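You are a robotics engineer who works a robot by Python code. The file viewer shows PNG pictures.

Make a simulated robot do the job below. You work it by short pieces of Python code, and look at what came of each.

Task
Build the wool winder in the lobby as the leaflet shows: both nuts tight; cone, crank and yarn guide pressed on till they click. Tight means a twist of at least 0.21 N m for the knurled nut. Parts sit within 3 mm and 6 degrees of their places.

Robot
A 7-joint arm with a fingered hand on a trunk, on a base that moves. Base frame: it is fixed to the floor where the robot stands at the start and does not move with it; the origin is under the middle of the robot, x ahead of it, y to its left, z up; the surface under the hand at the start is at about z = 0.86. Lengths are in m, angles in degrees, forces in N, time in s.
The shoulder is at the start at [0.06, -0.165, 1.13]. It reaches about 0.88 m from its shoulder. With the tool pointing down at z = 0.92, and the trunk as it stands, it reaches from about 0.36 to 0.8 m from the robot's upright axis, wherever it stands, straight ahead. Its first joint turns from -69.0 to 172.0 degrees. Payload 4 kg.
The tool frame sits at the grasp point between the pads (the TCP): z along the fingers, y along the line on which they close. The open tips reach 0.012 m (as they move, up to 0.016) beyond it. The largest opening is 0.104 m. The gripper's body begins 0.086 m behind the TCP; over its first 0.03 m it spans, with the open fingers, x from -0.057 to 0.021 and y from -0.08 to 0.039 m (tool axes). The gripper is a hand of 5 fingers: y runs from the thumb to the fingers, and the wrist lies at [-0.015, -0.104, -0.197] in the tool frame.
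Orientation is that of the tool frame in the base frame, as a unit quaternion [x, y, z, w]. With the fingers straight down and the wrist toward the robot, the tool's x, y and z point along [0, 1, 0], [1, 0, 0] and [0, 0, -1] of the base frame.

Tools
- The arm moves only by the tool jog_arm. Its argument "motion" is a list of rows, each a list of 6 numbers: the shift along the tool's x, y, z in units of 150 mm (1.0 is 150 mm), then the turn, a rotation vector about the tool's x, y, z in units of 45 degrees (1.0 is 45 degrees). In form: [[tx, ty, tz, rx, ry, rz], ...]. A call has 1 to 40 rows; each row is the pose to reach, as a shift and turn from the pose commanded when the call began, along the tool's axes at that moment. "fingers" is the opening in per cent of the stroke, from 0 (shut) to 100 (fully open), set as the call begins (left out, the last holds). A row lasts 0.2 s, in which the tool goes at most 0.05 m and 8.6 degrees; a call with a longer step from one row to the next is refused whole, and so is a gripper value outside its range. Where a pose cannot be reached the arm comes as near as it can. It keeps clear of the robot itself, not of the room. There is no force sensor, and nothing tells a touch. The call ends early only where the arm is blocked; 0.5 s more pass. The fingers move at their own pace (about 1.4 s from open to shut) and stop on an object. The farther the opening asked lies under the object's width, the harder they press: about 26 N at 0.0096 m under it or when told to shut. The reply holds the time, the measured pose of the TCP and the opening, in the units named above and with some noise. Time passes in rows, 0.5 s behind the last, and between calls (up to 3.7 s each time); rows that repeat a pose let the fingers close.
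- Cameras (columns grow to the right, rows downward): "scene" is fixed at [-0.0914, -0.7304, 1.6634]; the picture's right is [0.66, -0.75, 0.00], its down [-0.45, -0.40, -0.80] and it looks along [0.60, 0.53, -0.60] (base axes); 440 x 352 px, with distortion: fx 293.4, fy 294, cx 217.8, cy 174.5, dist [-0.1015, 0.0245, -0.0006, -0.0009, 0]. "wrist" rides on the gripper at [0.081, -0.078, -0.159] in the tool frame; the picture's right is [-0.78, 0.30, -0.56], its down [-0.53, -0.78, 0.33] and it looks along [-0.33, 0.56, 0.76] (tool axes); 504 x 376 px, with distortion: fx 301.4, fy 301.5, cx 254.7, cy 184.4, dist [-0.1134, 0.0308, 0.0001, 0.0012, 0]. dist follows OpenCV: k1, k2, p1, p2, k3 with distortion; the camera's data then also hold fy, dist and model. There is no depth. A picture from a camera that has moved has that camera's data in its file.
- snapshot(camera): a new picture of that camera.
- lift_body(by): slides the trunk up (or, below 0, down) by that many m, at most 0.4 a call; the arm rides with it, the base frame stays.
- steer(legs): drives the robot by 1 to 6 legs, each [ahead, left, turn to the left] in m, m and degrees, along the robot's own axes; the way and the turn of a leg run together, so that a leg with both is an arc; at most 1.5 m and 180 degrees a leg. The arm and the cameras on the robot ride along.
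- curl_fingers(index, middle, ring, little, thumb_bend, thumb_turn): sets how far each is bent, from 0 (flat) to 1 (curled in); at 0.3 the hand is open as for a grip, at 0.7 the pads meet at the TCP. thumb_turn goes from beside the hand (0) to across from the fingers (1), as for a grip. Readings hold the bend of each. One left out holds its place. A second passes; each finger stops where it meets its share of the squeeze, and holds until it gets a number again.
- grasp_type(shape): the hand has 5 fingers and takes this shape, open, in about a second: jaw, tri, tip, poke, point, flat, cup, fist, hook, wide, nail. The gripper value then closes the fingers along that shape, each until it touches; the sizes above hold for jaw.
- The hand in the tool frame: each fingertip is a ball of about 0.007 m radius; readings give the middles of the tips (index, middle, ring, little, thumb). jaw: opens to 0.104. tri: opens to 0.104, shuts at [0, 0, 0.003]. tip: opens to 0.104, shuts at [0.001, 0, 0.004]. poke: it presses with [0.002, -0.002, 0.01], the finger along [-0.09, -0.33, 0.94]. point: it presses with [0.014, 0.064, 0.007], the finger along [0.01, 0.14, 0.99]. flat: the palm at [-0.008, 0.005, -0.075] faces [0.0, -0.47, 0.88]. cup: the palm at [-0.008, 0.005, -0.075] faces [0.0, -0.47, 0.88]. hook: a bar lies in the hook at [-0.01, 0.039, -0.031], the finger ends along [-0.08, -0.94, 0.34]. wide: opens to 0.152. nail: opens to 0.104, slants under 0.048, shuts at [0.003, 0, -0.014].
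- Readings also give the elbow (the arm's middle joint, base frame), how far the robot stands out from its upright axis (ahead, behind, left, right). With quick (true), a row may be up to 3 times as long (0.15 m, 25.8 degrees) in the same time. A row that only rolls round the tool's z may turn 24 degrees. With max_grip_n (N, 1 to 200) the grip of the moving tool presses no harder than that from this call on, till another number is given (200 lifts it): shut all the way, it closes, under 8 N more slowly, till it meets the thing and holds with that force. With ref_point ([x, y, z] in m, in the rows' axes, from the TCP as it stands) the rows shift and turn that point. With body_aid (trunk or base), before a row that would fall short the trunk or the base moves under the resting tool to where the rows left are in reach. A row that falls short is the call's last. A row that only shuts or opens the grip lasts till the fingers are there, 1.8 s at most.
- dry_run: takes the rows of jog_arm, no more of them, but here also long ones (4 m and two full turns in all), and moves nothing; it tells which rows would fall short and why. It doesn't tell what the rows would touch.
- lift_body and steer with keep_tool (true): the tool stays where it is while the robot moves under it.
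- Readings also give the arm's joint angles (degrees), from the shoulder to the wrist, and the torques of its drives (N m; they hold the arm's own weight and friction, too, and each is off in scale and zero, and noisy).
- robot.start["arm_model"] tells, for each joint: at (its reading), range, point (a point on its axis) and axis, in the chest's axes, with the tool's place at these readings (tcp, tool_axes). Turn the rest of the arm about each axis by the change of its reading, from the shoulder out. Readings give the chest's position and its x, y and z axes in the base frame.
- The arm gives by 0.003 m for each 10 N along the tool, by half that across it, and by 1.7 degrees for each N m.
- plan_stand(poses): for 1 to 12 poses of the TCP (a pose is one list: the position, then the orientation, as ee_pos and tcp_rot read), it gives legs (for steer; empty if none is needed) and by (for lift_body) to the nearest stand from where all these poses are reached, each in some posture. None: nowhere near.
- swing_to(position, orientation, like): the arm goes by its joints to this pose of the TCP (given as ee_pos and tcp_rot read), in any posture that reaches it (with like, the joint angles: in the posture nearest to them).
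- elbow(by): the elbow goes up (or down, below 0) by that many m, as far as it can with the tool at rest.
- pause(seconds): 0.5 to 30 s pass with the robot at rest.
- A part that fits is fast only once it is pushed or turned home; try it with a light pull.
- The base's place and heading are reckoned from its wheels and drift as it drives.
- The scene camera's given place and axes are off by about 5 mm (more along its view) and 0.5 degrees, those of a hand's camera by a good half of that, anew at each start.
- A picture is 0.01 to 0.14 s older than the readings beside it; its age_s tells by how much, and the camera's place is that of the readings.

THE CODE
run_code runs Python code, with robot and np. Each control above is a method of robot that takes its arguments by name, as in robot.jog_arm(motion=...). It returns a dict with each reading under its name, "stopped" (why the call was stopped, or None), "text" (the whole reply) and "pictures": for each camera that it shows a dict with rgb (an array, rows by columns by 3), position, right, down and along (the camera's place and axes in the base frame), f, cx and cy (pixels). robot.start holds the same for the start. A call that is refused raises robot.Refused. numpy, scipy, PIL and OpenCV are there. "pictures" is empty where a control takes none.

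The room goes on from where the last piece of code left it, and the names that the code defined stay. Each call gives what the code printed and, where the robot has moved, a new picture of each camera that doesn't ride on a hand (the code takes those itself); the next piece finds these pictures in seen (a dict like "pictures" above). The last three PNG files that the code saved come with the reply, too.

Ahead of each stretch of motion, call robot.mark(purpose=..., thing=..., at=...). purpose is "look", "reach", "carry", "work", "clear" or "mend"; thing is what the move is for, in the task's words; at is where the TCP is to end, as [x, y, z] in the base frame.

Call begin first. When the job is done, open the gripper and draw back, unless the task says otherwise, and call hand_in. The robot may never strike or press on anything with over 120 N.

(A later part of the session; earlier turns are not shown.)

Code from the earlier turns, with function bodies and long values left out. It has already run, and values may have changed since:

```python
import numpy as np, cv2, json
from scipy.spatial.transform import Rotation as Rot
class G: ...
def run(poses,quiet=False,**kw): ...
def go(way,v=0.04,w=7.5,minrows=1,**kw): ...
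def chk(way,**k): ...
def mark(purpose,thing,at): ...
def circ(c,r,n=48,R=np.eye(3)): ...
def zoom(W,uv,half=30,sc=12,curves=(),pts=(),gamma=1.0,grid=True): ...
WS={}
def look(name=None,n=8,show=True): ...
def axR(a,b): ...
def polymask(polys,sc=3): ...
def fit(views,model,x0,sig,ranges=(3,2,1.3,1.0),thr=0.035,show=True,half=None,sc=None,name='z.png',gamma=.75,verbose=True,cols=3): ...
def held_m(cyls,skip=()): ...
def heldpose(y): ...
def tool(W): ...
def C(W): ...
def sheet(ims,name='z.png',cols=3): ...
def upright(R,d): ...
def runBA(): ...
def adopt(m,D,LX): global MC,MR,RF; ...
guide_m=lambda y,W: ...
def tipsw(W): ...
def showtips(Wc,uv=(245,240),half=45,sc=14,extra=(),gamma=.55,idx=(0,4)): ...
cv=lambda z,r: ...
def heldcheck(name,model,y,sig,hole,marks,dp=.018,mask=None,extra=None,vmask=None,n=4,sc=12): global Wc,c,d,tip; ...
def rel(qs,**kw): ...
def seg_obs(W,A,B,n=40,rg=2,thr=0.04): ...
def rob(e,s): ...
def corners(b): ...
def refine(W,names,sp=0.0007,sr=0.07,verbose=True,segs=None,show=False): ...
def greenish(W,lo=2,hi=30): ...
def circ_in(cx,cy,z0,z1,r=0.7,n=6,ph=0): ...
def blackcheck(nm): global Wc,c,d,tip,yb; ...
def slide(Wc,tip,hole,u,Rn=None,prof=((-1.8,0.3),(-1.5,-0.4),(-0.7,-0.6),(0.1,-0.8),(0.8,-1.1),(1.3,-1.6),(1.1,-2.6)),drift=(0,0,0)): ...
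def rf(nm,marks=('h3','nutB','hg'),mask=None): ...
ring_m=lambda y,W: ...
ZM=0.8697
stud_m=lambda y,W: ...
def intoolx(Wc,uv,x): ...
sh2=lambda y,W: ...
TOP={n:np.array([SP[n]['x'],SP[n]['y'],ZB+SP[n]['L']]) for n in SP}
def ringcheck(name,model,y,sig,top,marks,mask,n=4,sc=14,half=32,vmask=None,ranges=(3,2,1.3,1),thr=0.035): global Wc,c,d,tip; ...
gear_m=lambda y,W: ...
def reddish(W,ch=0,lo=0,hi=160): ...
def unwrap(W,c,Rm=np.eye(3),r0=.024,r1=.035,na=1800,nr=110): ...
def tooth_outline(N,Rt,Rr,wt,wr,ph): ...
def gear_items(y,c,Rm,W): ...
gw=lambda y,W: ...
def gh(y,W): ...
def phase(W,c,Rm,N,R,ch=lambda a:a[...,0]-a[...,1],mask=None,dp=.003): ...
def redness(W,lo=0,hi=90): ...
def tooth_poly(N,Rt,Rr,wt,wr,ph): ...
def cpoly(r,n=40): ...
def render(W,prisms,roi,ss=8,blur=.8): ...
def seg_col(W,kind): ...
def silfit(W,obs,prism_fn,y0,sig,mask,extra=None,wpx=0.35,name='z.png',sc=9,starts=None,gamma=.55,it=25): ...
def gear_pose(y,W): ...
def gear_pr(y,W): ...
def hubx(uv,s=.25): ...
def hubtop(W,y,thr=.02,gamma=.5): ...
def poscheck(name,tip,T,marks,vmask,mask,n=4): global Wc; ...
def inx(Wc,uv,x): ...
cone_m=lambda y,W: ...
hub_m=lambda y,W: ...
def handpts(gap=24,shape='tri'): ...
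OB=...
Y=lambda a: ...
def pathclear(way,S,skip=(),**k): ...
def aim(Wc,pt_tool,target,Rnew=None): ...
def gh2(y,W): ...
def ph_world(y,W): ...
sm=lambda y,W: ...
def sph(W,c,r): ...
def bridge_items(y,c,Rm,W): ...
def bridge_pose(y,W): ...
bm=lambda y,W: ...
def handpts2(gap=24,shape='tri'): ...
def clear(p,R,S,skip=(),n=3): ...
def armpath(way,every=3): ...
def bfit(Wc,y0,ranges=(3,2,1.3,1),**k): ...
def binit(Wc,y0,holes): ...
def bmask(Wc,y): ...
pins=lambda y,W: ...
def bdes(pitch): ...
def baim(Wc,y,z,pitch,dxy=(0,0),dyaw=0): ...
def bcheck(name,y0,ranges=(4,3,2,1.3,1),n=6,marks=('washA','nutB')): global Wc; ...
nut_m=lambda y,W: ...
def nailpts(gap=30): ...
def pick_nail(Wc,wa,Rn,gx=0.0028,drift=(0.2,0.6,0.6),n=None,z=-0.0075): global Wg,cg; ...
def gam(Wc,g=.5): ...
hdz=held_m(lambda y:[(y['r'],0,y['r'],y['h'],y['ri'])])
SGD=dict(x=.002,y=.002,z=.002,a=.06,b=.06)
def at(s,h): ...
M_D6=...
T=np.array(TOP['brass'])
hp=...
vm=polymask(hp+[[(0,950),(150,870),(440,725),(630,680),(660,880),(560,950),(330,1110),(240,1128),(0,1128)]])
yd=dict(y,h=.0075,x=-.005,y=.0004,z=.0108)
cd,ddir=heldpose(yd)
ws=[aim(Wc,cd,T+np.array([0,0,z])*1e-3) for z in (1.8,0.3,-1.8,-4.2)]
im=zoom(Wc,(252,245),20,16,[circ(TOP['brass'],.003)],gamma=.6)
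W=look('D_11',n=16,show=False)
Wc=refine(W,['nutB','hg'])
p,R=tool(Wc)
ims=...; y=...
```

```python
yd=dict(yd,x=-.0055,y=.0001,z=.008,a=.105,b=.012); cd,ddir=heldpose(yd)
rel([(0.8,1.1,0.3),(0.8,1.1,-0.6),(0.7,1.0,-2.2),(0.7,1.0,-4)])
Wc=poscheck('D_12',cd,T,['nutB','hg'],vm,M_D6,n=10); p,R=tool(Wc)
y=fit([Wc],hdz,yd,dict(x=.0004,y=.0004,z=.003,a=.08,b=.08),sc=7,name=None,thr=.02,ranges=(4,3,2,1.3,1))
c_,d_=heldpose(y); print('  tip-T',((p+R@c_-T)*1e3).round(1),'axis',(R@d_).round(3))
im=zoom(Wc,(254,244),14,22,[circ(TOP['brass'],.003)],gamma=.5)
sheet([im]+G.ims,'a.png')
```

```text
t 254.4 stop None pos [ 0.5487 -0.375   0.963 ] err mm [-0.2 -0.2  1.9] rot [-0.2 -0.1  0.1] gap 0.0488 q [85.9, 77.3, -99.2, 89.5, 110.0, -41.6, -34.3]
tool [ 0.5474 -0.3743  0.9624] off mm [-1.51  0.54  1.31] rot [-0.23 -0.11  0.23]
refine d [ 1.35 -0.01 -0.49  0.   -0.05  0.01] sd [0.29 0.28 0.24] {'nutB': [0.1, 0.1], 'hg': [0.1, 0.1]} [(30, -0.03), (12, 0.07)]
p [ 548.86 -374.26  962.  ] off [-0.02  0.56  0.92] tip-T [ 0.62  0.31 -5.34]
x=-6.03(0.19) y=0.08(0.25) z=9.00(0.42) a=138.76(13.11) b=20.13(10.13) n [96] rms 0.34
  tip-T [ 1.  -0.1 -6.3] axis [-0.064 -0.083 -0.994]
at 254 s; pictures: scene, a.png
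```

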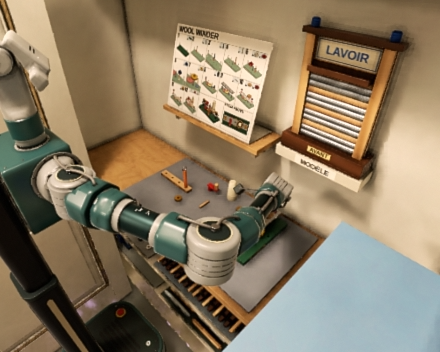

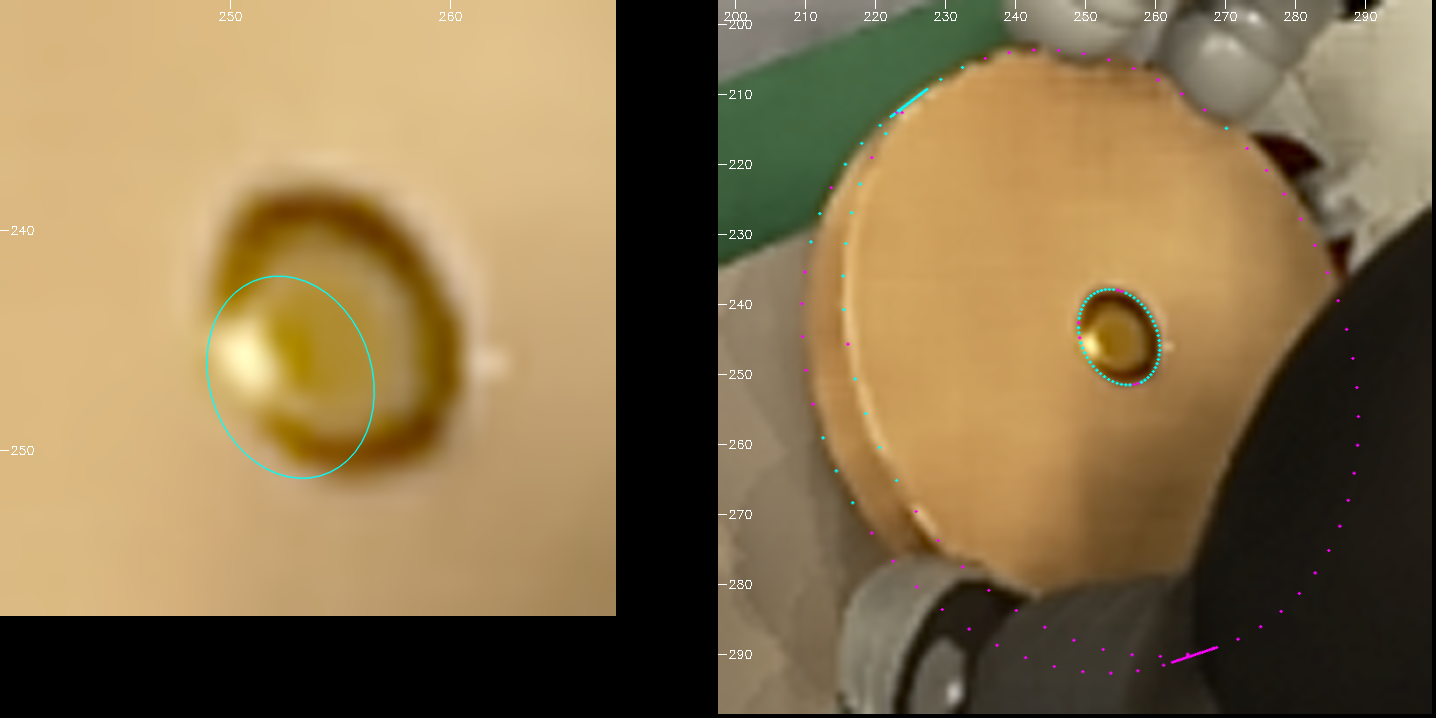

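```python
yd=y; cd,ddir=heldpose(yd)
Ru=upright(R,ddir); Rn=Rot.from_rotvec(.65*Rot.from_matrix(Ru@R.T).as_rotvec()).as_matrix()@R
mid=cd-ddir*0.0035
Tm=T+np.array([-0.0001,-0.0002,0])
cur=p+R@mid; print((cur-T)*1e3)
tg=np.r_[cur[:2]-0.0005*R[:2,1],0.927+0.0035+0.0045]
e=aim(Wc,mid,tg,Rn)
pt=tg-Rn@mid; print('tips z',(pt+np.array(G.last['fingertips'])[[0,1,4]]@Rn.T)[:,2]-0.007, clear(pt,Rn,handpts2(66),skip=[f'br{i}' for i in range(6)]))
Rh=Rot.from_rotvec(.6*Rot.from_matrix(Rn@R.T).as_rotvec()).as_matrix()@R
ws=[aim(Wc,mid,np.r_[tg[:2],cur[2]-0.002],Rh)]+[aim(Wc,mid,np.r_[tg[:2],z],Rn) for z in np.linspace(cur[2]-0.006,tg[2],4)]
run(ws)
W=look('D_13',n=6,show=False); Wg=C(W); Wg['mask']=M_D6; p,R=tool(Wg)
y=fit([Wg],hdz,yd,dict(x=.0006,y=.0006,z=.003,a=.08,b=.08),sc=7,thr=.02,ranges=(4,3,2,1.3,1))
c_,d_=heldpose(y); print('  bottom',((p+R@c_)*1e3).round(1),'axis',(R@d_).round(3))
```

```text
[ 1.1805  0.1648 -2.8473]
tips z [0.9326 0.9325 0.9276] [(12.7, 'black'), (18.9, 'studF'), (19.3, 'brass')]
t 255.8 stop None pos [ 0.5475 -0.3749  0.9424] err mm [-0.7  0.5  2.8] rot [-0.1  0.  -0. ] gap 0.0488 q [81.1, 77.8, -98.3, 88.1, 117.5, -36.4, -41.9]
tool [ 0.5478 -0.3749  0.9434] off mm [-0.48  0.54  3.85] rot [-0.17 -0.02 -0.01]
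x=-6.33(0.24) y=0.22(0.35) z=8.58(0.59) a=114.18(12.65) b=27.41(11.55) n [75] rms 0.38
  bottom [ 552.2 -379.3  934.8] axis [-0.001 -0.02  -1.   ]
at 256 s; pictures: scene, z.png
```

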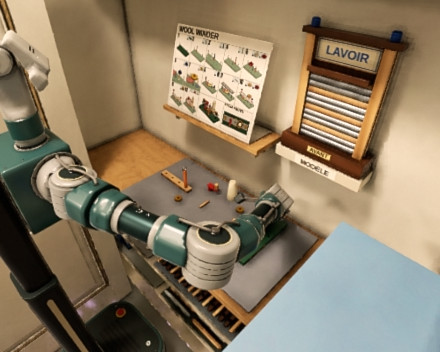

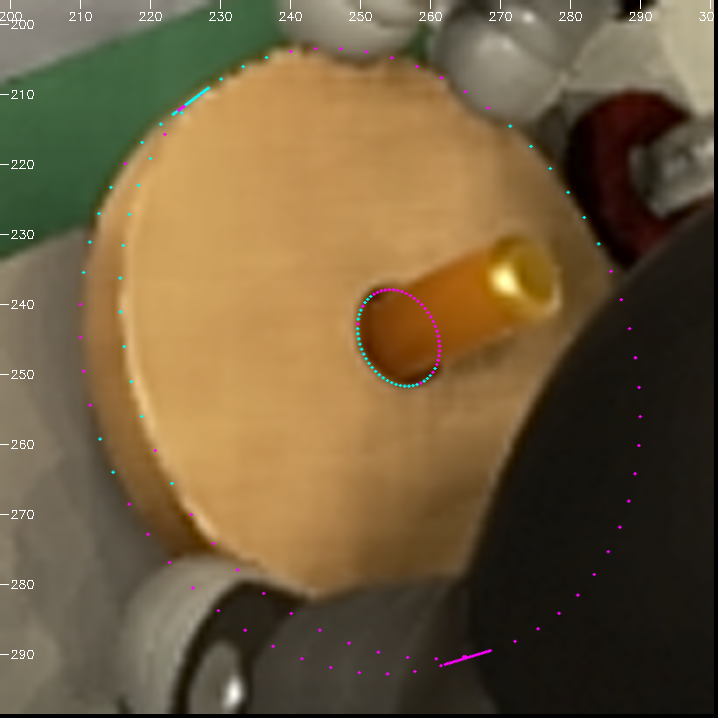

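```python
mark('clear','wooden disc',G.p+[0,0,0.035])
rel([(0,0,1.5),(0,0,2.5),(0,0,2.5),(0,0,2.5),(0,0,8),(0,0,22),(0,0,38)],fingers=62)
W=look('D_14',n=8); W['mask']=polymask([[(600,690),(715,600),(715,520),(830,400),(1000,380),(1090,380),(1512,680),(1512,1128),(1170,1128),(1070,900),(850,1010),(620,960),(580,780)],[(0,950),(150,870),(440,725),(630,680),(660,880),(560,950),(330,1110),(240,1128),(0,1128)]])
Wc=refine(W,['nutB','hg']); Wc['mask']=polymask([[(620,850),(700,840),(800,830),(800,780),(870,690),(950,640),(950,400),(1512,400),(1512,1128),(620,1128)],[(715,530),(830,400),(1000,380),(950,560),(820,640),(780,622),(735,600),(715,590)]])
y=fit([Wc],lambda y,W:[((y['x'],y['y'],y['z']),axR(y['a'],y['b']),[(y['r'],0,y['r'],y['h'])],())],dict(x=T[0],y=T[1],z=.927,r=.029,h=.007,a=0,b=0),dict(x=.0006,y=.0006,z=.003,a=.05,b=.05),sc=7,ranges=(4,3,2,1.3,1))
```

```text
t 257.6 stop None pos [ 0.5481 -0.3753  0.9784] err mm [-0.1  0.1  0.8] rot [-0.  -0.  -0.2] gap 0.0662 q [89.1, 79.2, -101.5, 89.8, 116.0, -40.6, -38.3]
tool [ 0.5475 -0.3759  0.9782] off mm [-0.79 -0.49  0.66] rot [-0.11  0.01 -0.05]
refine d [ 1.14  0.15 -0.46 -0.01 -0.04  0.01] sd [0.3  0.29 0.26] {'nutB': [0.0, 0.1], 'hg': [0.1, 0.1]} [(27, -0.07), (9, 0.07)]
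x=552.00(0.46) y=-378.70(0.09) z=927.25(0.72) a=-1.93(11.04) b=9.28(8.59) n [75] rms 0.28
at 258 s; pictures: scene, w.png, z.png
```

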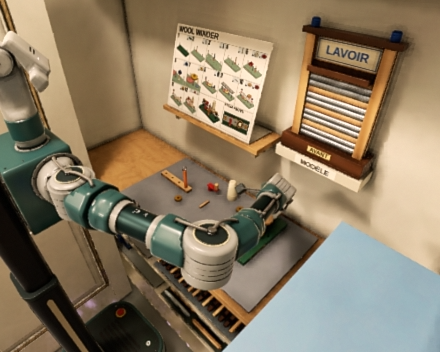

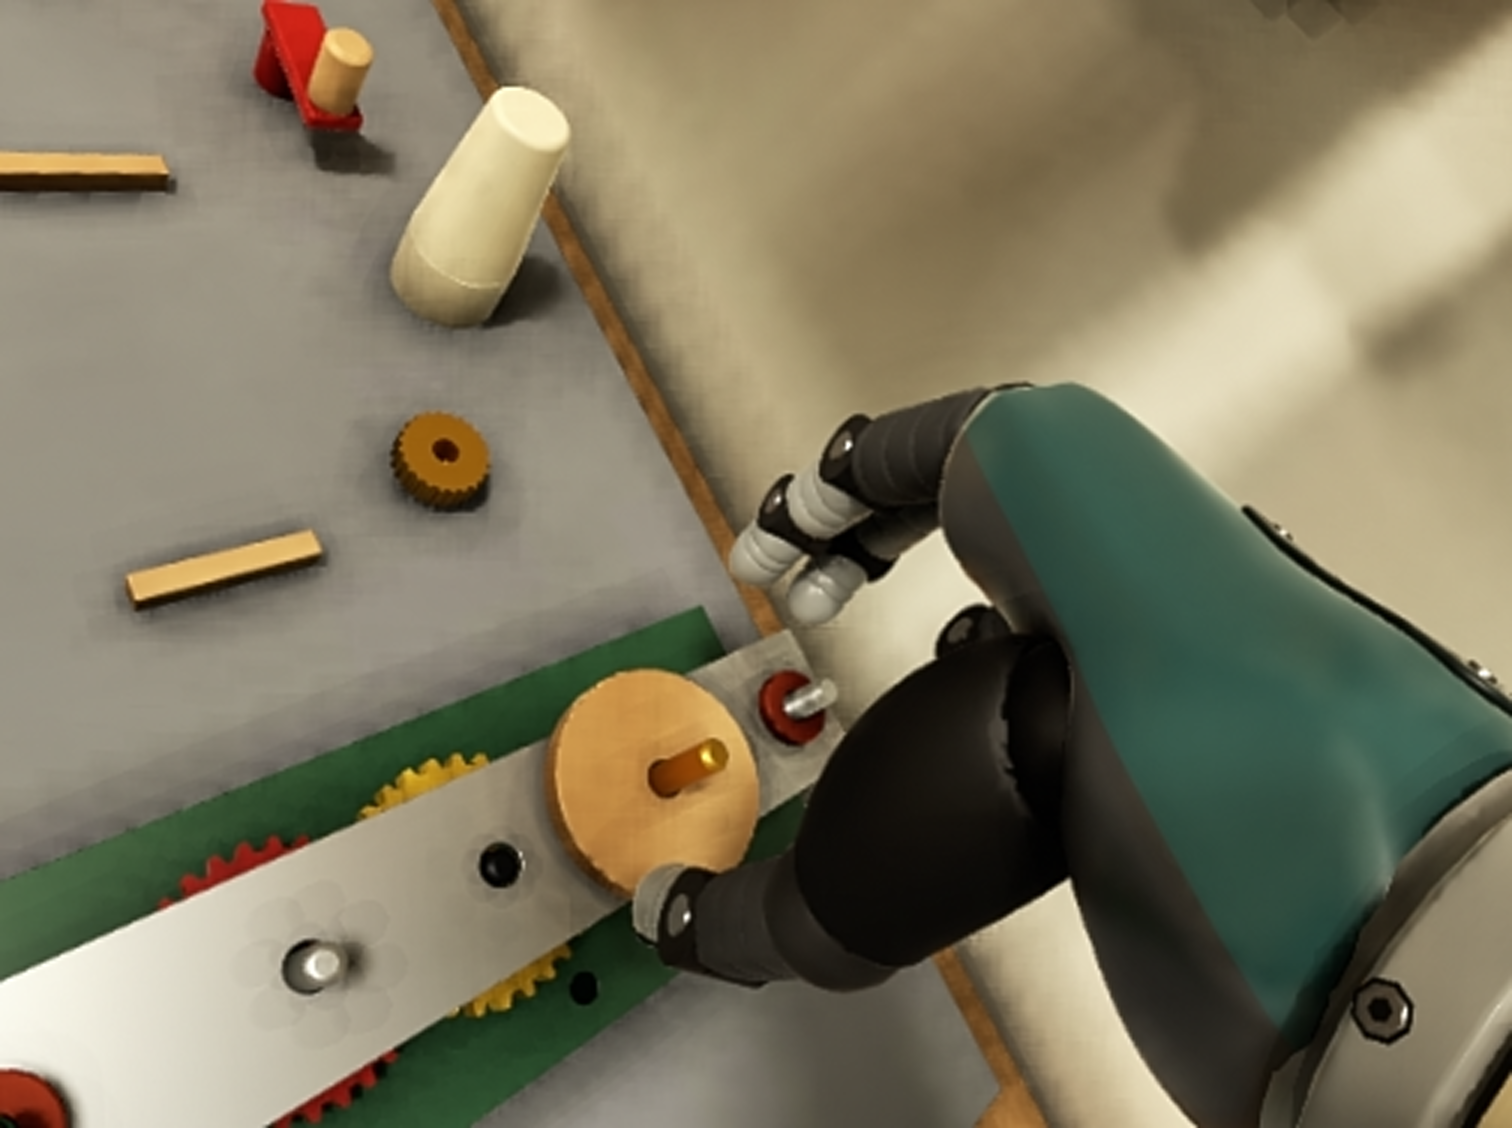

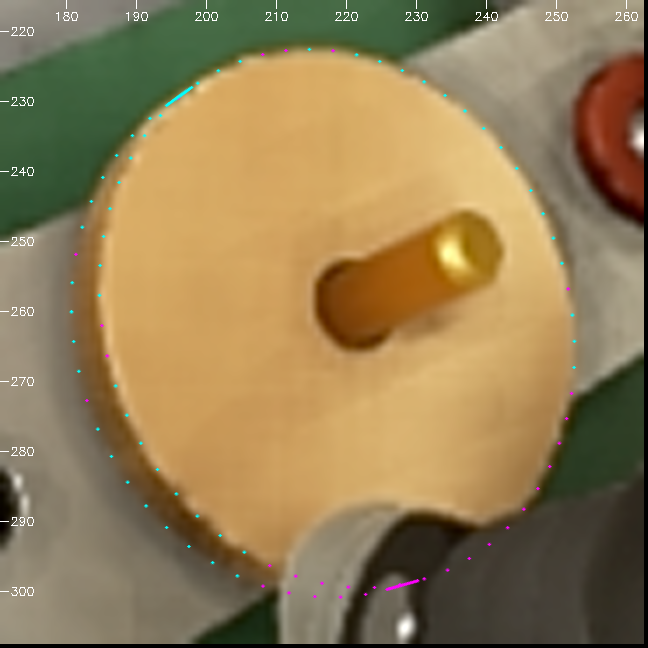

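```python
OB['disc']=((0.552,-0.3787),0.029,0.9345)
skipb=[f'br{i}' for i in range(6)]
for k in ('studN','studF'):
    print(k)
    for yaw in range(-100,101,15):
        o=[]
        for z in (0.961,0.9465):
            o.append(clear(np.array([*TOP[k][:2],z]),Y(yaw),handpts2(40),skip=skipb+[k,'disc'],n=2))
        print(yaw,o)
print(robot.start['arm_model'])
```

```text
studN
-100 [[(38.6, 'shelf'), (39.3, 'bracket')], [(41.4, 'bracket'), (44.0, 'steel')]]
-85 [[(38.4, 'steel'), (56.9, 'shelf')], [(37.0, 'steel'), (61.8, 'bracket')]]
-70 [[(31.7, 'steel'), (76.3, 'black')], [(30.0, 'steel'), (72.4, 'black')]]
-55 [[(25.4, 'steel'), (70.2, 'black')], [(22.1, 'steel'), (64.3, 'black')]]
-40 [[(20.1, 'steel'), (64.0, 'black')], [(13.5, 'steel'), (57.3, 'black')]]
-25 [[(16.6, 'steel'), (60.2, 'black')], [(6.8, 'steel'), (53.1, 'black')]]
-10 [[(16.7, 'steel'), (59.9, 'black')], [(6.1, 'steel'), (52.8, 'black')]]
5 [[(16.5, 'steel'), (59.7, 'black')], [(5.7, 'steel'), (52.5, 'black')]]
20 [[(16.8, 'steel'), (60.4, 'black')], [(7.2, 'steel'), (53.3, 'black')]]
35 [[(20.6, 'steel'), (64.5, 'black')], [(14.4, 'steel'), (57.9, 'black')]]
50 [[(25.9, 'steel'), (70.9, 'black')], [(23.0, 'steel'), (65.2, 'black')]]
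65 [[(32.3, 'steel'), (76.8, 'black')], [(30.6, 'steel'), (73.1, 'black')]]
80 [[(39.1, 'steel'), (83.2, 'black')], [(37.7, 'steel'), (76.8, 'black')]]
95 [[(45.9, 'steel'), (90.0, 'black')], [(40.4, 'steel'), (78.8, 'black')]]
studF
-100 [[(-58.0, 'bracket'), (-54.0, 'shelf')], [(-58.0, 'bracket'), (-39.5, 'shelf')]]
-85 [[(-58.0, 'bracket'), (-54.0, 'shelf')], [(-58.0, 'bracket'), (-39.5, 'shelf')]]
-70 [[(-54.0, 'shelf'), (-48.6, 'bracket')], [(-48.6, 'bracket'), (-39.5, 'shelf')]]
-55 [[(-37.0, 'shelf'), (-24.8, 'bracket')], [(-30.3, 'shelf'), (-24.8, 'bracket')]]
-40 [[(-19.3, 'shelf'), (-17.0, 'bracket')], [(-15.3, 'shelf'), (-4.7, 'bracket')]]
-25 [[(-16.7, 'bracket'), (0.6, 'shelf')], [(-2.5, 'bracket'), (3.3, 'shelf')]]
-10 [[(9.5, 'brass'), (10.7, 'bracket')], [(1.4, 'brass'), (14.6, 'bracket')]]
5 [[(9.7, 'brass'), (19.5, 'wall')], [(1.7, 'brass'), (19.5, 'wall')]]
20 [[(14.7, 'brass'), (20.8, 'wall')], [(9.3, 'brass'), (20.8, 'wall')]]
35 [[(8.3, 'shelf2'), (17.9, 'wall')], [(8.6, 'shelf2'), (17.9, 'wall')]]
50 [[(-12.9, 'shelf2'), (13.5, 'wall')], [(-12.5, 'shelf2'), (13.5, 'wall')]]
65 [[(-37.9, 'shelf2'), (12.3, 'wall')], [(-36.9, 'shelf2'), (12.3, 'wall')]]
80 [[(-58.0, 'shelf2'), (14.5, 'wall')], [(-51.5, 'shelf2'), (14.5, 'wall')]]
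95 [[(-58.0, 'shelf2'), (-10.5, 'wall')], [(-51.5, 'shelf2'), (-10.5, 'wall')]]
{'at': [137.58, 32.14, -101.63, 115.3, 95.55, -80.88, 81.79], 'range': [[-66.0, 170.0], [-23.0, 147.0], [-147.0, 147.0], [2.0, 144.0], [-164.0, 164.0], [-115.0, 115.0], [-172.0, 172.0]], 'point': [[0.0576, -0.0928, 0.0002], [0.0576, -0.1628, 0.0003], [0.1158, -0.217, 0.0643], [0.2614, -0.3267, 0.2186], [0.2973, -0.2292, 0.2276], [0.3426, -0.0165, 0.218], [0.3759, -0.0167, 0.1742]], 'axis': [[0.0, -1.0, 0.0019], [0.7396, -0.0013, -0.6731], [0.5699, -0.5308, 0.6273], [-0.6522, 0.1721, 0.7382], [0.2084, 0.9771, -0.0438], [0.7885, -0.1413, 0.5986], [0.6044, -0.0023, -0.7967]], 'slides': [False, False, False, False, False, False, False], 'tcp': [0.4477, -0.0021, 0.0211], 'tool_axes': [[0.0002, 1.0, -0.0027], [1.0, -0.0002, 0.0033], [0.0033, -0.0027, -1.0]]}
at 258 s; pictures: none, as the robot has not moved
```

```python
NB=np.array([0.5721,-0.2577,ZM]); Rn=Y(40); off=np.array([-0.0005,0.0012,0.0008])
pre=NB+[0,0,0.036]-Rn@np.array([0,0.0008,0])
way=[(np.array([0.556,-0.325,0.965]),G.rfix.T@Y(37)),(np.array([0.570,-0.272,0.927]),G.rfix.T@Rn),(pre-off,G.rfix.T@Rn)]
pathclear(way,handpts2(60)); chk(way)
mark('reach','knurled nut',NB+[0,0,0.015])
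go(way,v=0.036,fingers=40)
```

```text
[(10.0, 'cone3'), (13.0, 'cone2'), (15.2, 'shelf'), (15.5, 'cone'), (21.8, 'disc'), (22.6, 'brass'), (23.8, 'bracket')]
5 every row is in reach

t 259.2 stop None pos [ 0.5711 -0.2599  0.9041] err mm [-0.9 -0.5 -0.8] rot [-0.2  0.1  0.1] gap 0.0415 q [85.2, 63.5, -106.7, 91.5, 99.2, -33.3, -19.3]
at 259 s; pictures: scene
```

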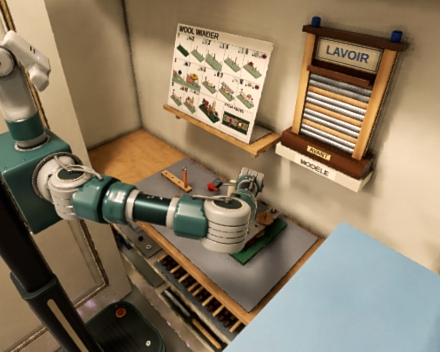

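```python
W=look('NB_1',n=8); Wc=C(W)
M_TR40=polymask([[(660,790),(760,780),(800,810),(810,750),(940,650),(950,400),(1512,400),(1512,1128),(660,1128)],[(705,590),(830,430),(1000,380),(950,560),(820,672),(770,665),(710,635)]])
Wc['mask']=M_TR40
nb=fit([Wc],nut_m,dict(x=NB[0],y=NB[1],z=ZM,r=.0148,h0=.0054,h=.015,ri=.0043),dict(x=.002,y=.002,r=.0005,ri=.0004),sc=10)
```

```text
tool [ 0.5714 -0.2584  0.9045] off mm [-0.58  1.   -0.41] rot [-0.22  0.07  0.21]
x=570.93(0.09) y=-256.77(0.07) r=14.77(0.08) ri=4.19(0.07) n [105] rms 0.42
at 259 s; pictures: w.png, z.png
```

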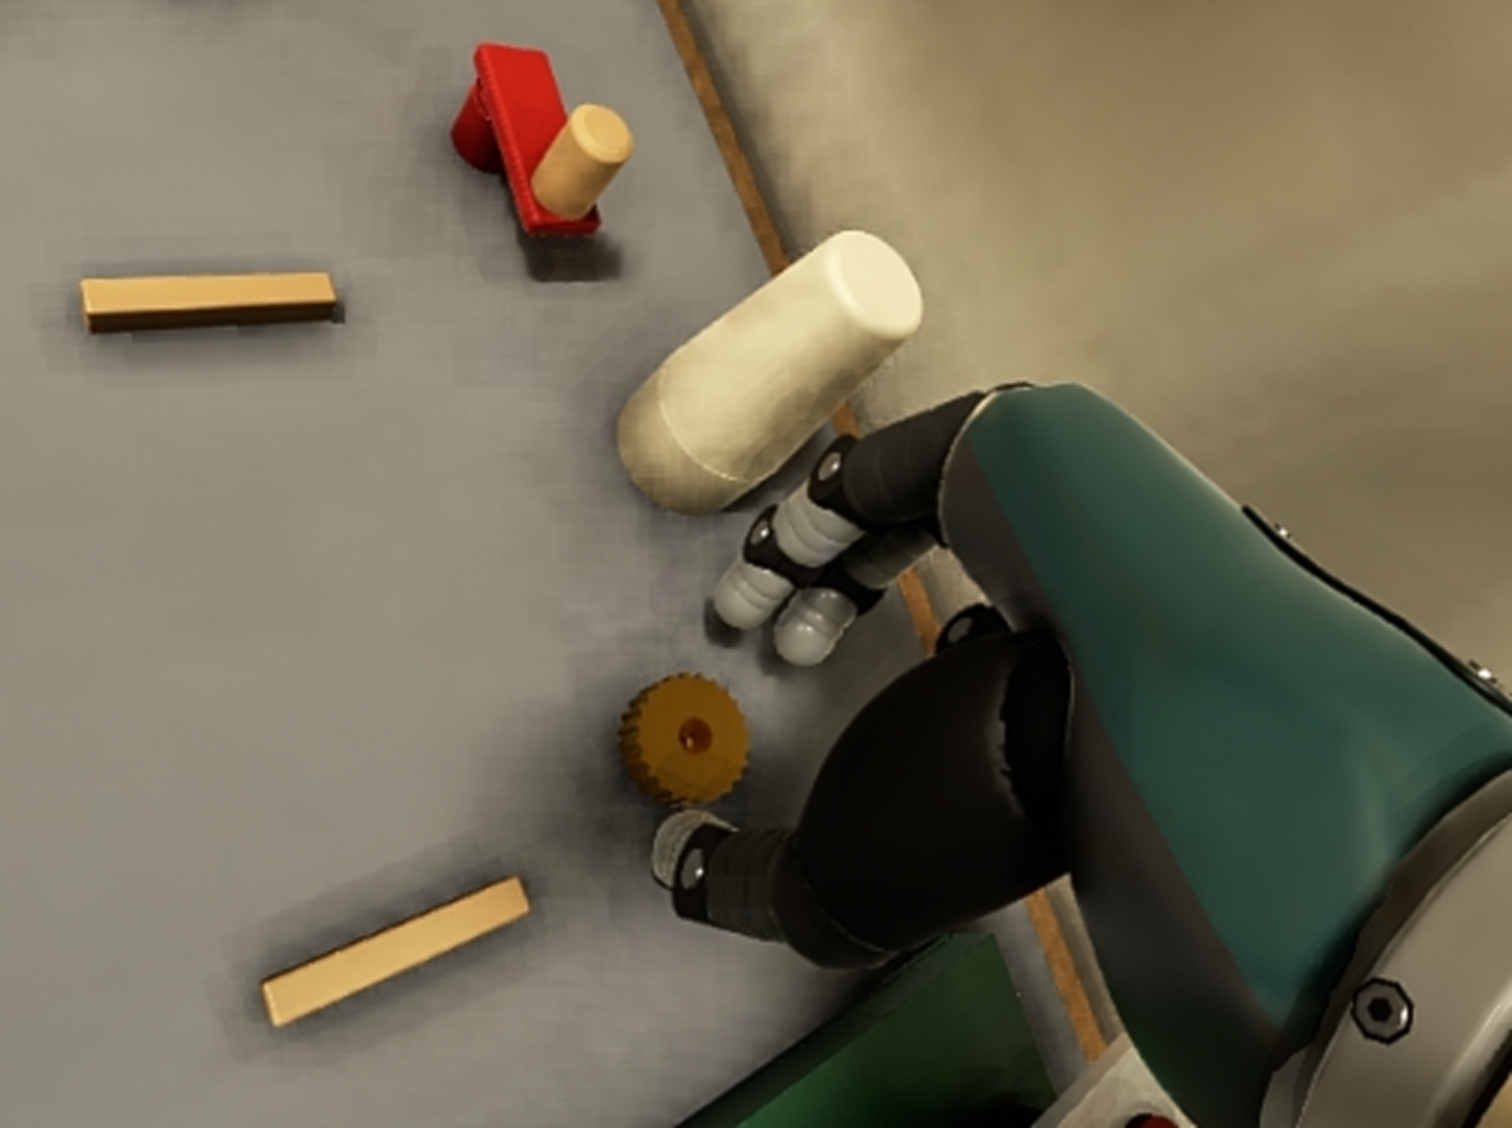

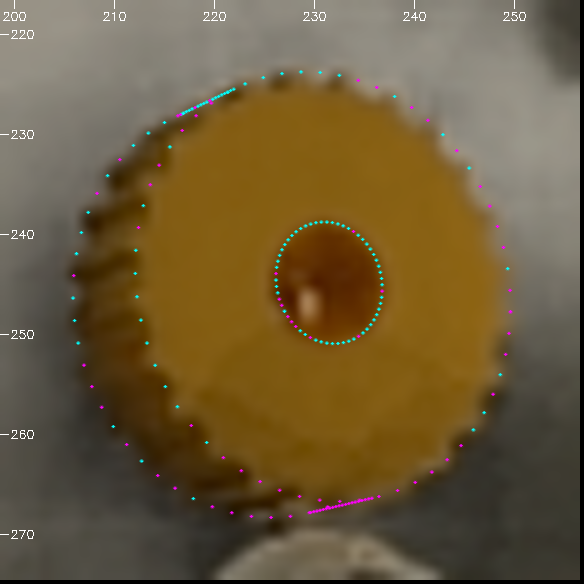

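```python
c=np.array([nb['x'],nb['y'],ZM]); gp=np.array([0.0002,0.0008,0.0139])
e=aim(Wc,gp,c-np.array([0,0.2,0.9])*1e-3,Y(40))
go([e],v=0.008,fingers=36)
W=look('NB_2',n=6,show=False); Wg=C(W); Wg['mask']=M_TR40; p,R=tool(Wg)
q=fit([Wg],nut_m,nb,dict(x=.0015,y=.0015),sc=10); print('in tool',R.T@(np.array([q['x'],q['y'],ZM])-p)*1e3)
print(np.array(G.last['fingertips'])[[0,1,4]]*1e3)
```

```text
t 260.4 stop None pos [ 0.5699 -0.2598  0.8842] err mm [-1.1 -1.2  1.1] rot [-0.3  0.2  0.3] gap 0.0378 q [82.4, 62.6, -106.7, 90.1, 99.1, -30.9, -20.4]
tool [ 0.5711 -0.2591  0.8836] off mm [ 0.03 -0.46  0.52] rot [-0.34  0.17  0.43]
x=572.21(0.07) y=-257.86(0.05) n [100] rms 0.37
in tool [ 0.2113  1.7132 13.9236]
[[  9.6  25.9   3.6]
 [ -9.1  25.9   4.3]
 [ -0.4 -26.8   3.4]]
at 260 s; pictures: scene, z.png
```

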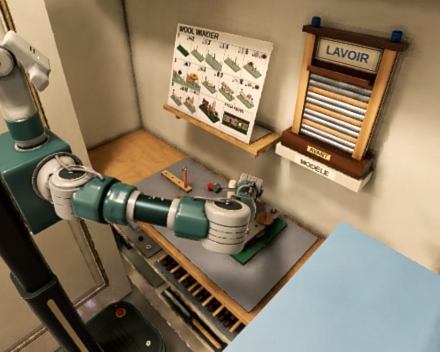

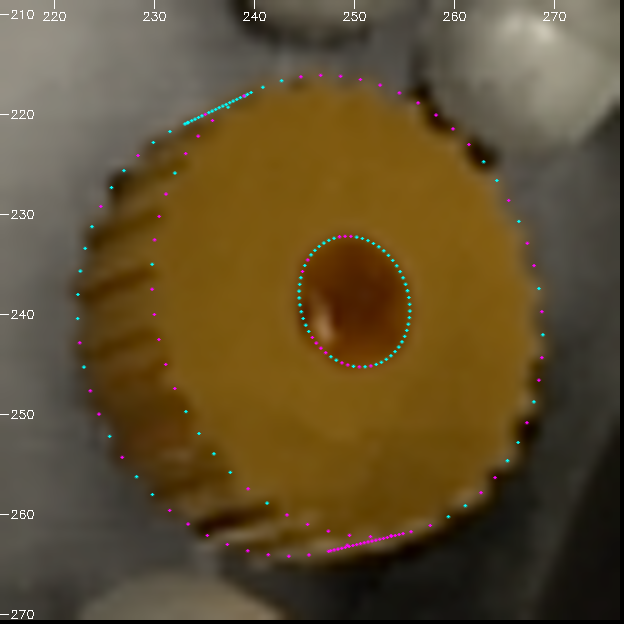

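```python
p,R=tool(Wg); d=R[:,1]*0.0006; d[2]=0
run([(G.p+d,G.R)]*4,fingers=19,max_grip_n=10)
mark('carry','knurled nut',(0.4095,-0.370,0.960))
rel([(0,0,4),(0,0,11),(0,0,18)])
W=look('NB_3',n=8,show=True); Wg=C(W)
M_TRN=polymask([[(665,770),(700,752),(760,755),(800,800),(810,750),(940,650),(950,400),(1512,400),(1512,1128),(660,1128)],[(700,610),(830,430),(1000,380),(950,560),(820,700),(765,695),(755,665),(705,660)]])
Wg['mask']=M_TRN
hnz=held_m(lambda y:[(y['r'],y['h0'],y['r'],y['h'],y['ri'])])
yn=dict(x=0,y=.001,z=.0139,a=0,b=0,r=.0148,h0=.0054,h=.015,ri=.0042); SGN=dict(x=.0015,y=.0015,z=.001,a=.06,b=.06)
yn=fit([Wg],hnz,yn,SGN,sc=10,ranges=(4,3,2,1.3,1))
print(np.array(G.last['fingertips'])[[0,1,4]]*1e3)
```

```text
t 262.1 stop None pos [ 0.5707 -0.2583  0.8839] err mm [-0.8 -0.   0.8] rot [-0.3  0.2  0.3] gap 0.024 q [82.4, 62.4, -106.8, 90.1, 98.9, -30.8, -20.1]
t 263.1 stop None pos [ 0.5703 -0.2589  0.9027] err mm [-1.2 -0.6  1.6] rot [-0.3  0.2  0.3] gap 0.024 q [84.9, 63.2, -107.2, 91.2, 99.2, -32.5, -19.4]
tool [ 0.5725 -0.2581  0.9025] off mm [1.02 0.15 1.41] rot [-0.37  0.18  0.33]
x=-1.57(0.42) y=2.05(0.55) z=13.24(0.68) a=-26.41(24.56) b=41.81(16.94) n [74] rms 0.27
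[[  8.9  17.    3.5]
 [ -8.5  18.1   3.1]
 [  0.2 -18.8   2. ]]
at 263 s; pictures: scene, w.png, z.png
```

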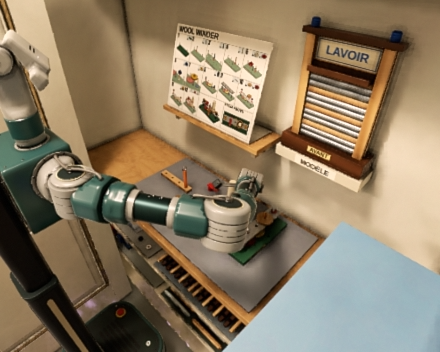

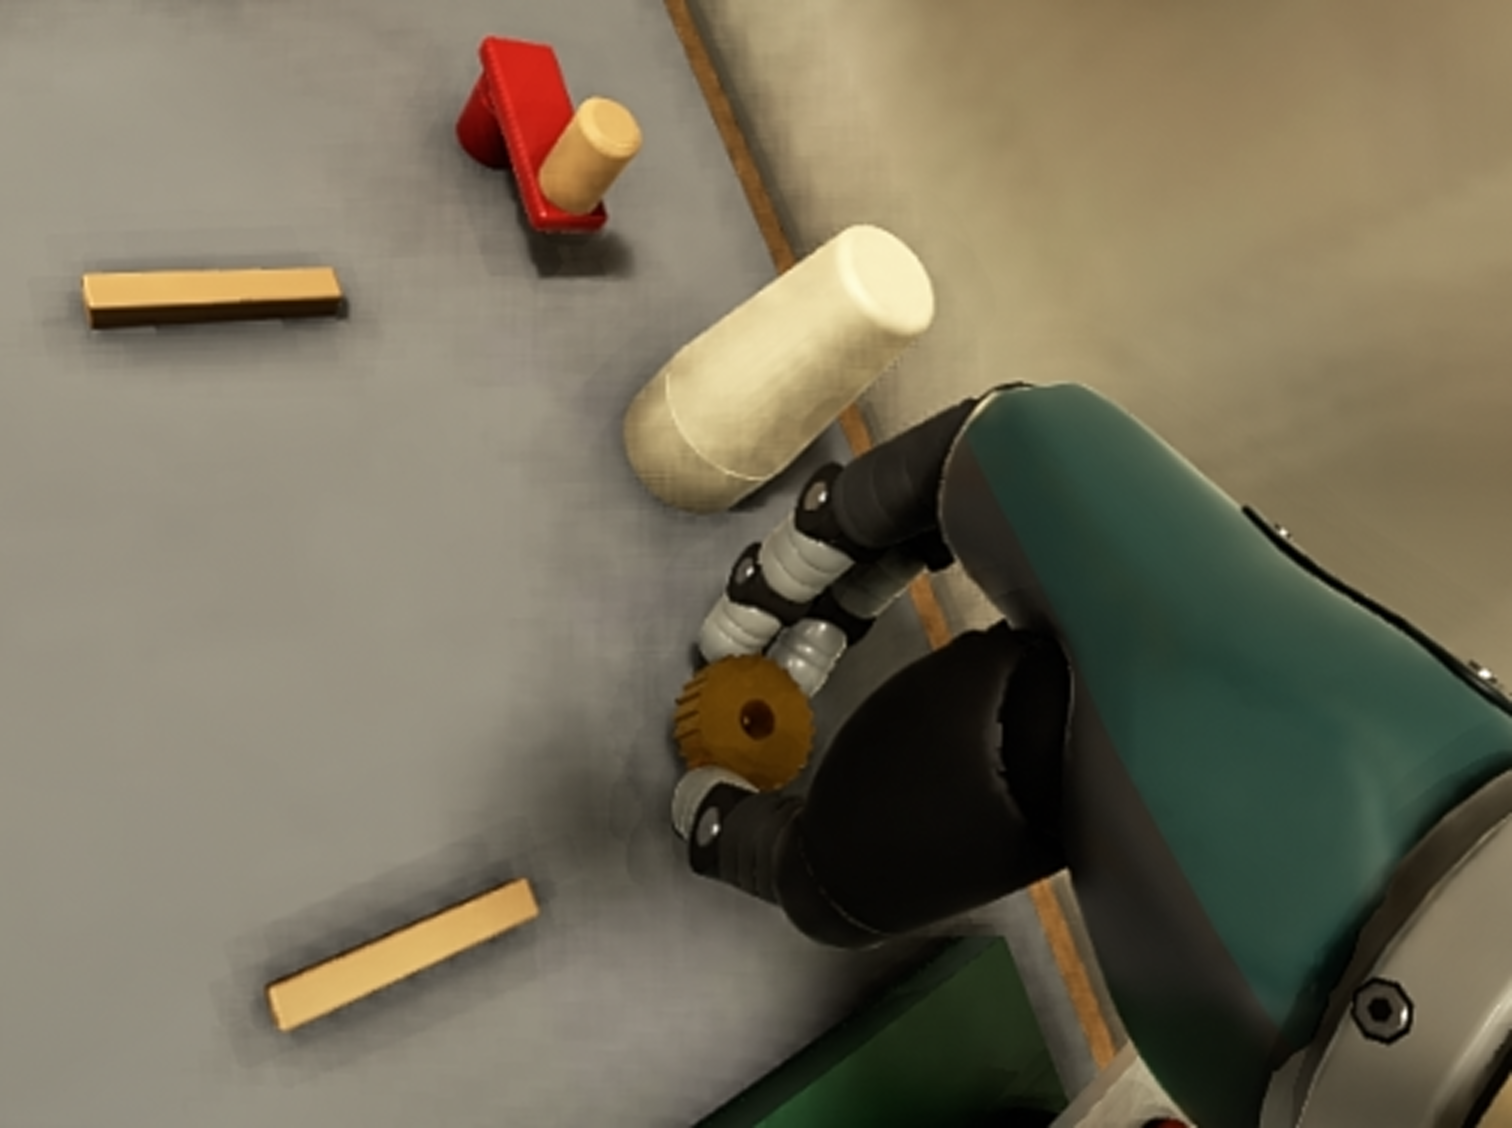

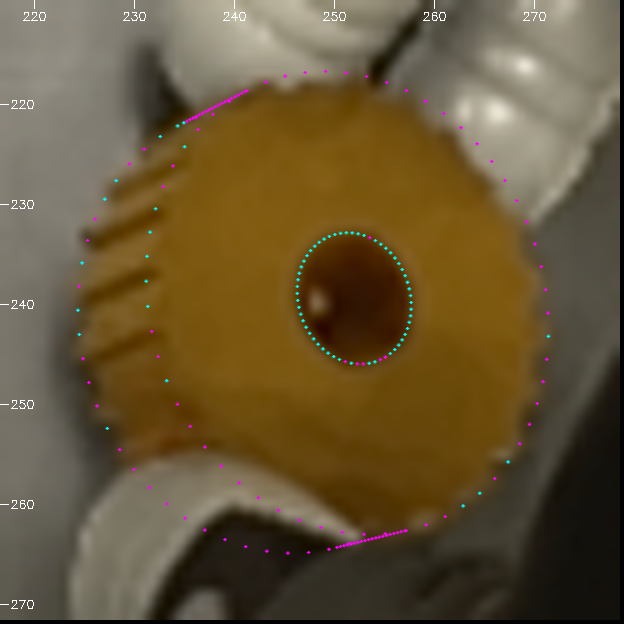

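```python
cn,dn=heldpose(yn); T=np.array(TOP['studN']); off=np.array([-0.001,0.0008,0.0008])
SN=np.vstack([handpts2(28),[[*(cn+[0,0,-.009]),.016]]])
for yaw in (60,75,88):
    RT=Y(yaw); pe=T+[0,0,.005]-RT@cn-off
    way=[(np.array([0.53,-0.275,0.935]),Y(40+(yaw-40)*.2)),(np.array([0.45,-0.325,0.968]),Y(40+(yaw-40)*.7)),(pe+[0.006,0.010,0.003],G.rfix.T@RT),(pe,G.rfix.T@RT)]
    print('yaw',yaw); pathclear(way,SN)
    w2=way+[(np.array([*T[:2],0.958]),Y(a)) for a in np.arange(yaw-20,-100,-20)]
    chk(w2); 
    if yaw==75: armpath(w2)
```

```text
yaw 60
[(-0.4, 'studN'), (17.6, 'br0'), (18.2, 'cone2'), (20.0, 'br1'), (20.7, 'cone'), (22.6, 'cone3'), (25.1, 'shelf')]
26 every row is in reach

yaw 75
[(-0.4, 'studN'), (17.6, 'br0'), (18.1, 'cone2'), (20.0, 'br1'), (20.6, 'cone'), (22.6, 'cone3'), (24.8, 'shelf')]
28 every row is in reach

[ 79.  67. -97.  94.  99. -37. -23.] 0.0 elbow [ 0.21 -0.47  1.21] wrist [ 0.49 -0.35  1.11]
[ 68.  82. -79. 102. 115. -55. -54.] 0.0 elbow [ 0.12 -0.5   1.22] wrist [ 0.42 -0.42  1.16]
[ 59.  91. -74. 101. 124. -59. -73.] 0.0 elbow [ 0.08 -0.51  1.24] wrist [ 0.38 -0.47  1.16]
[ 55.  96. -74. 109. 115. -42. -48.] 0.0 elbow [ 0.05 -0.51  1.26] wrist [ 0.35 -0.45  1.16]
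[ 50. 100. -71. 118.  90. -31.  -6.] 0.0 elbow [ 0.03 -0.51  1.27] wrist [ 0.32 -0.42  1.16]
[ 48. 100. -70. 125.  56. -37.  44.] 0.0 elbow [ 0.03 -0.51  1.28] wrist [ 0.31 -0.39  1.16]
[ 47.  96. -68. 130.  42. -56.  76.] 0.0 elbow [ 0.05 -0.51  1.26] wrist [ 0.31 -0.35  1.16]
[ 46.  89. -65. 131.  39. -78.  96.] 0.0 elbow [ 0.09 -0.51  1.23] wrist [ 0.32 -0.31  1.16]
[ 49.  80. -64. 128.  42. -98. 114.] 0.0 elbow [ 0.13 -0.5   1.2 ] wrist [ 0.35 -0.28  1.16]
[  59.   74.  -72.  123.   49. -109.  130.] 0.0 elbow [ 0.16 -0.49  1.19] wrist [ 0.39 -0.27  1.16]
[  59.   74.  -72.  123.   49. -109.  130.] 0.0 elbow [ 0.16 -0.49  1.19]
yaw 88
[(-0.4, 'studN'), (17.6, 'br0'), (18.1, 'cone2'), (20.0, 'br1'), (20.6, 'cone'), (22.5, 'cone3'), (24.4, 'shelf')]
32 every row is in reach
at 263 s; pictures: scene
```

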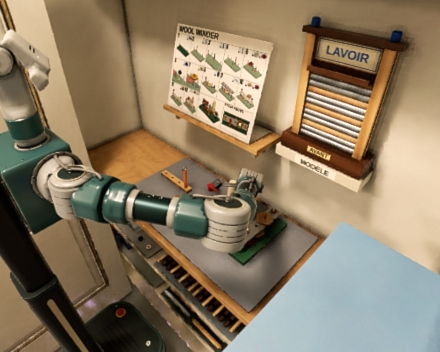

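```python
yaw=80; RT=Y(yaw); pe=T+[0,0,.005]-RT@cn-off
way=[(np.array([0.53,-0.275,0.935]),G.rfix.T@Y(40+(yaw-40)*.2)),(np.array([0.45,-0.325,0.968]),G.rfix.T@Y(40+(yaw-40)*.7)),(pe+[0.006,0.010,0.003],G.rfix.T@RT),(pe,G.rfix.T@RT)]
go(way,v=0.036)
```

```text
t 265.4 stop None pos [ 0.4083 -0.3721  0.9651] err mm [-0.3  0.3  1.7] rot [-0.1  0.1  0. ] gap 0.0218 q [83.2, 87.7, -96.0, 97.1, 125.4, -68.1, -82.0]
at 265 s; pictures: scene
```

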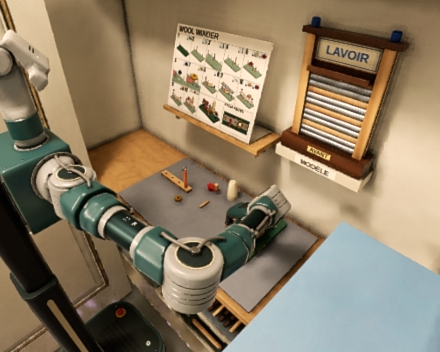

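```python
W=look('NB_4',n=10)
```

```text
tool [ 0.4088 -0.3707  0.9642] off mm [0.21 1.73 0.77] rot [-0.29 -0.   -0.06]
at 265 s; pictures: w.png
```

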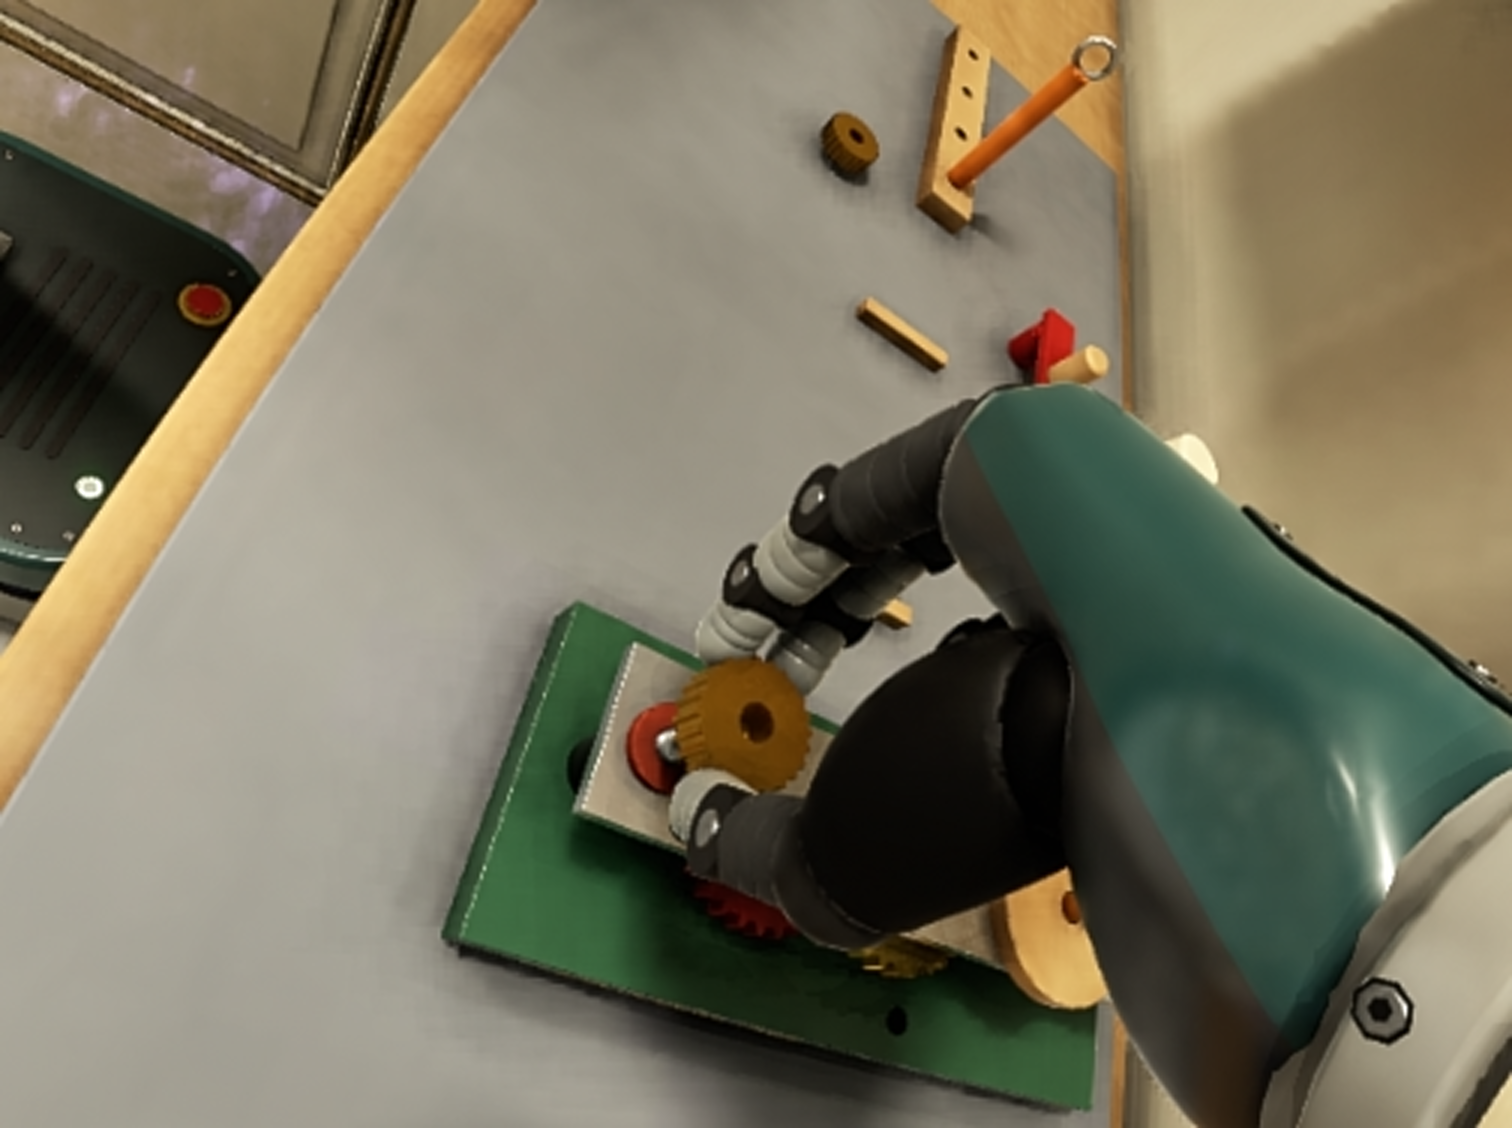

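```python
HP=[(660,800),(670,690),(695,620),(830,430),(1000,380),(1090,380),(1512,680),(1512,1128),(1170,1128),(1070,900),(850,960),(680,880)]
vm=polymask([HP,[(630,640),(700,660),(1110,880),(1110,1010),(1010,980),(570,815)]])
W['mask']=vm; Wc=refine(W,['nutA','rackh','hg']); Wc['mask']=M_TRN; p,R=tool(Wc)
y=fit([Wc],hnz,yn,SGN,sc=10,name=None); ims=G.ims
c_,d_=heldpose(y); print('tip-T',((p+R@c_-T)*1e3).round(2),'axis',(R@d_).round(3),'off',(p-G.p)*1e3)
ims.append(zoom(Wc,(230,245),30,10,[circ(TOP['studN'],.004),circ([*TOP['studN'][:2],.931],.004),circ([.4098,-.3704,.931],.011)],gamma=.7))
sheet(ims,'a.png')
```

```text
refine d [ 0.99 -0.32  0.47 -0.02 -0.08 -0.02] sd [0.22 0.27 0.34] {'nutA': [-0.2, -0.1], 'rackh': [0.1, 0.0], 'hg': [-0.1, 0.1]} [(11, -0.1), (5, 1.14), (36, 0.05)]
x=-1.47(0.42) y=1.32(0.58) z=13.82(0.72) a=1.97(25.13) b=3.20(16.57) n [73] rms 0.32
tip-T [ 2.2  -0.22  4.96] axis [ 0.003 -0.006 -1.   ] off [1.4213 1.3355 1.3396]
at 265 s; pictures: a.png
```

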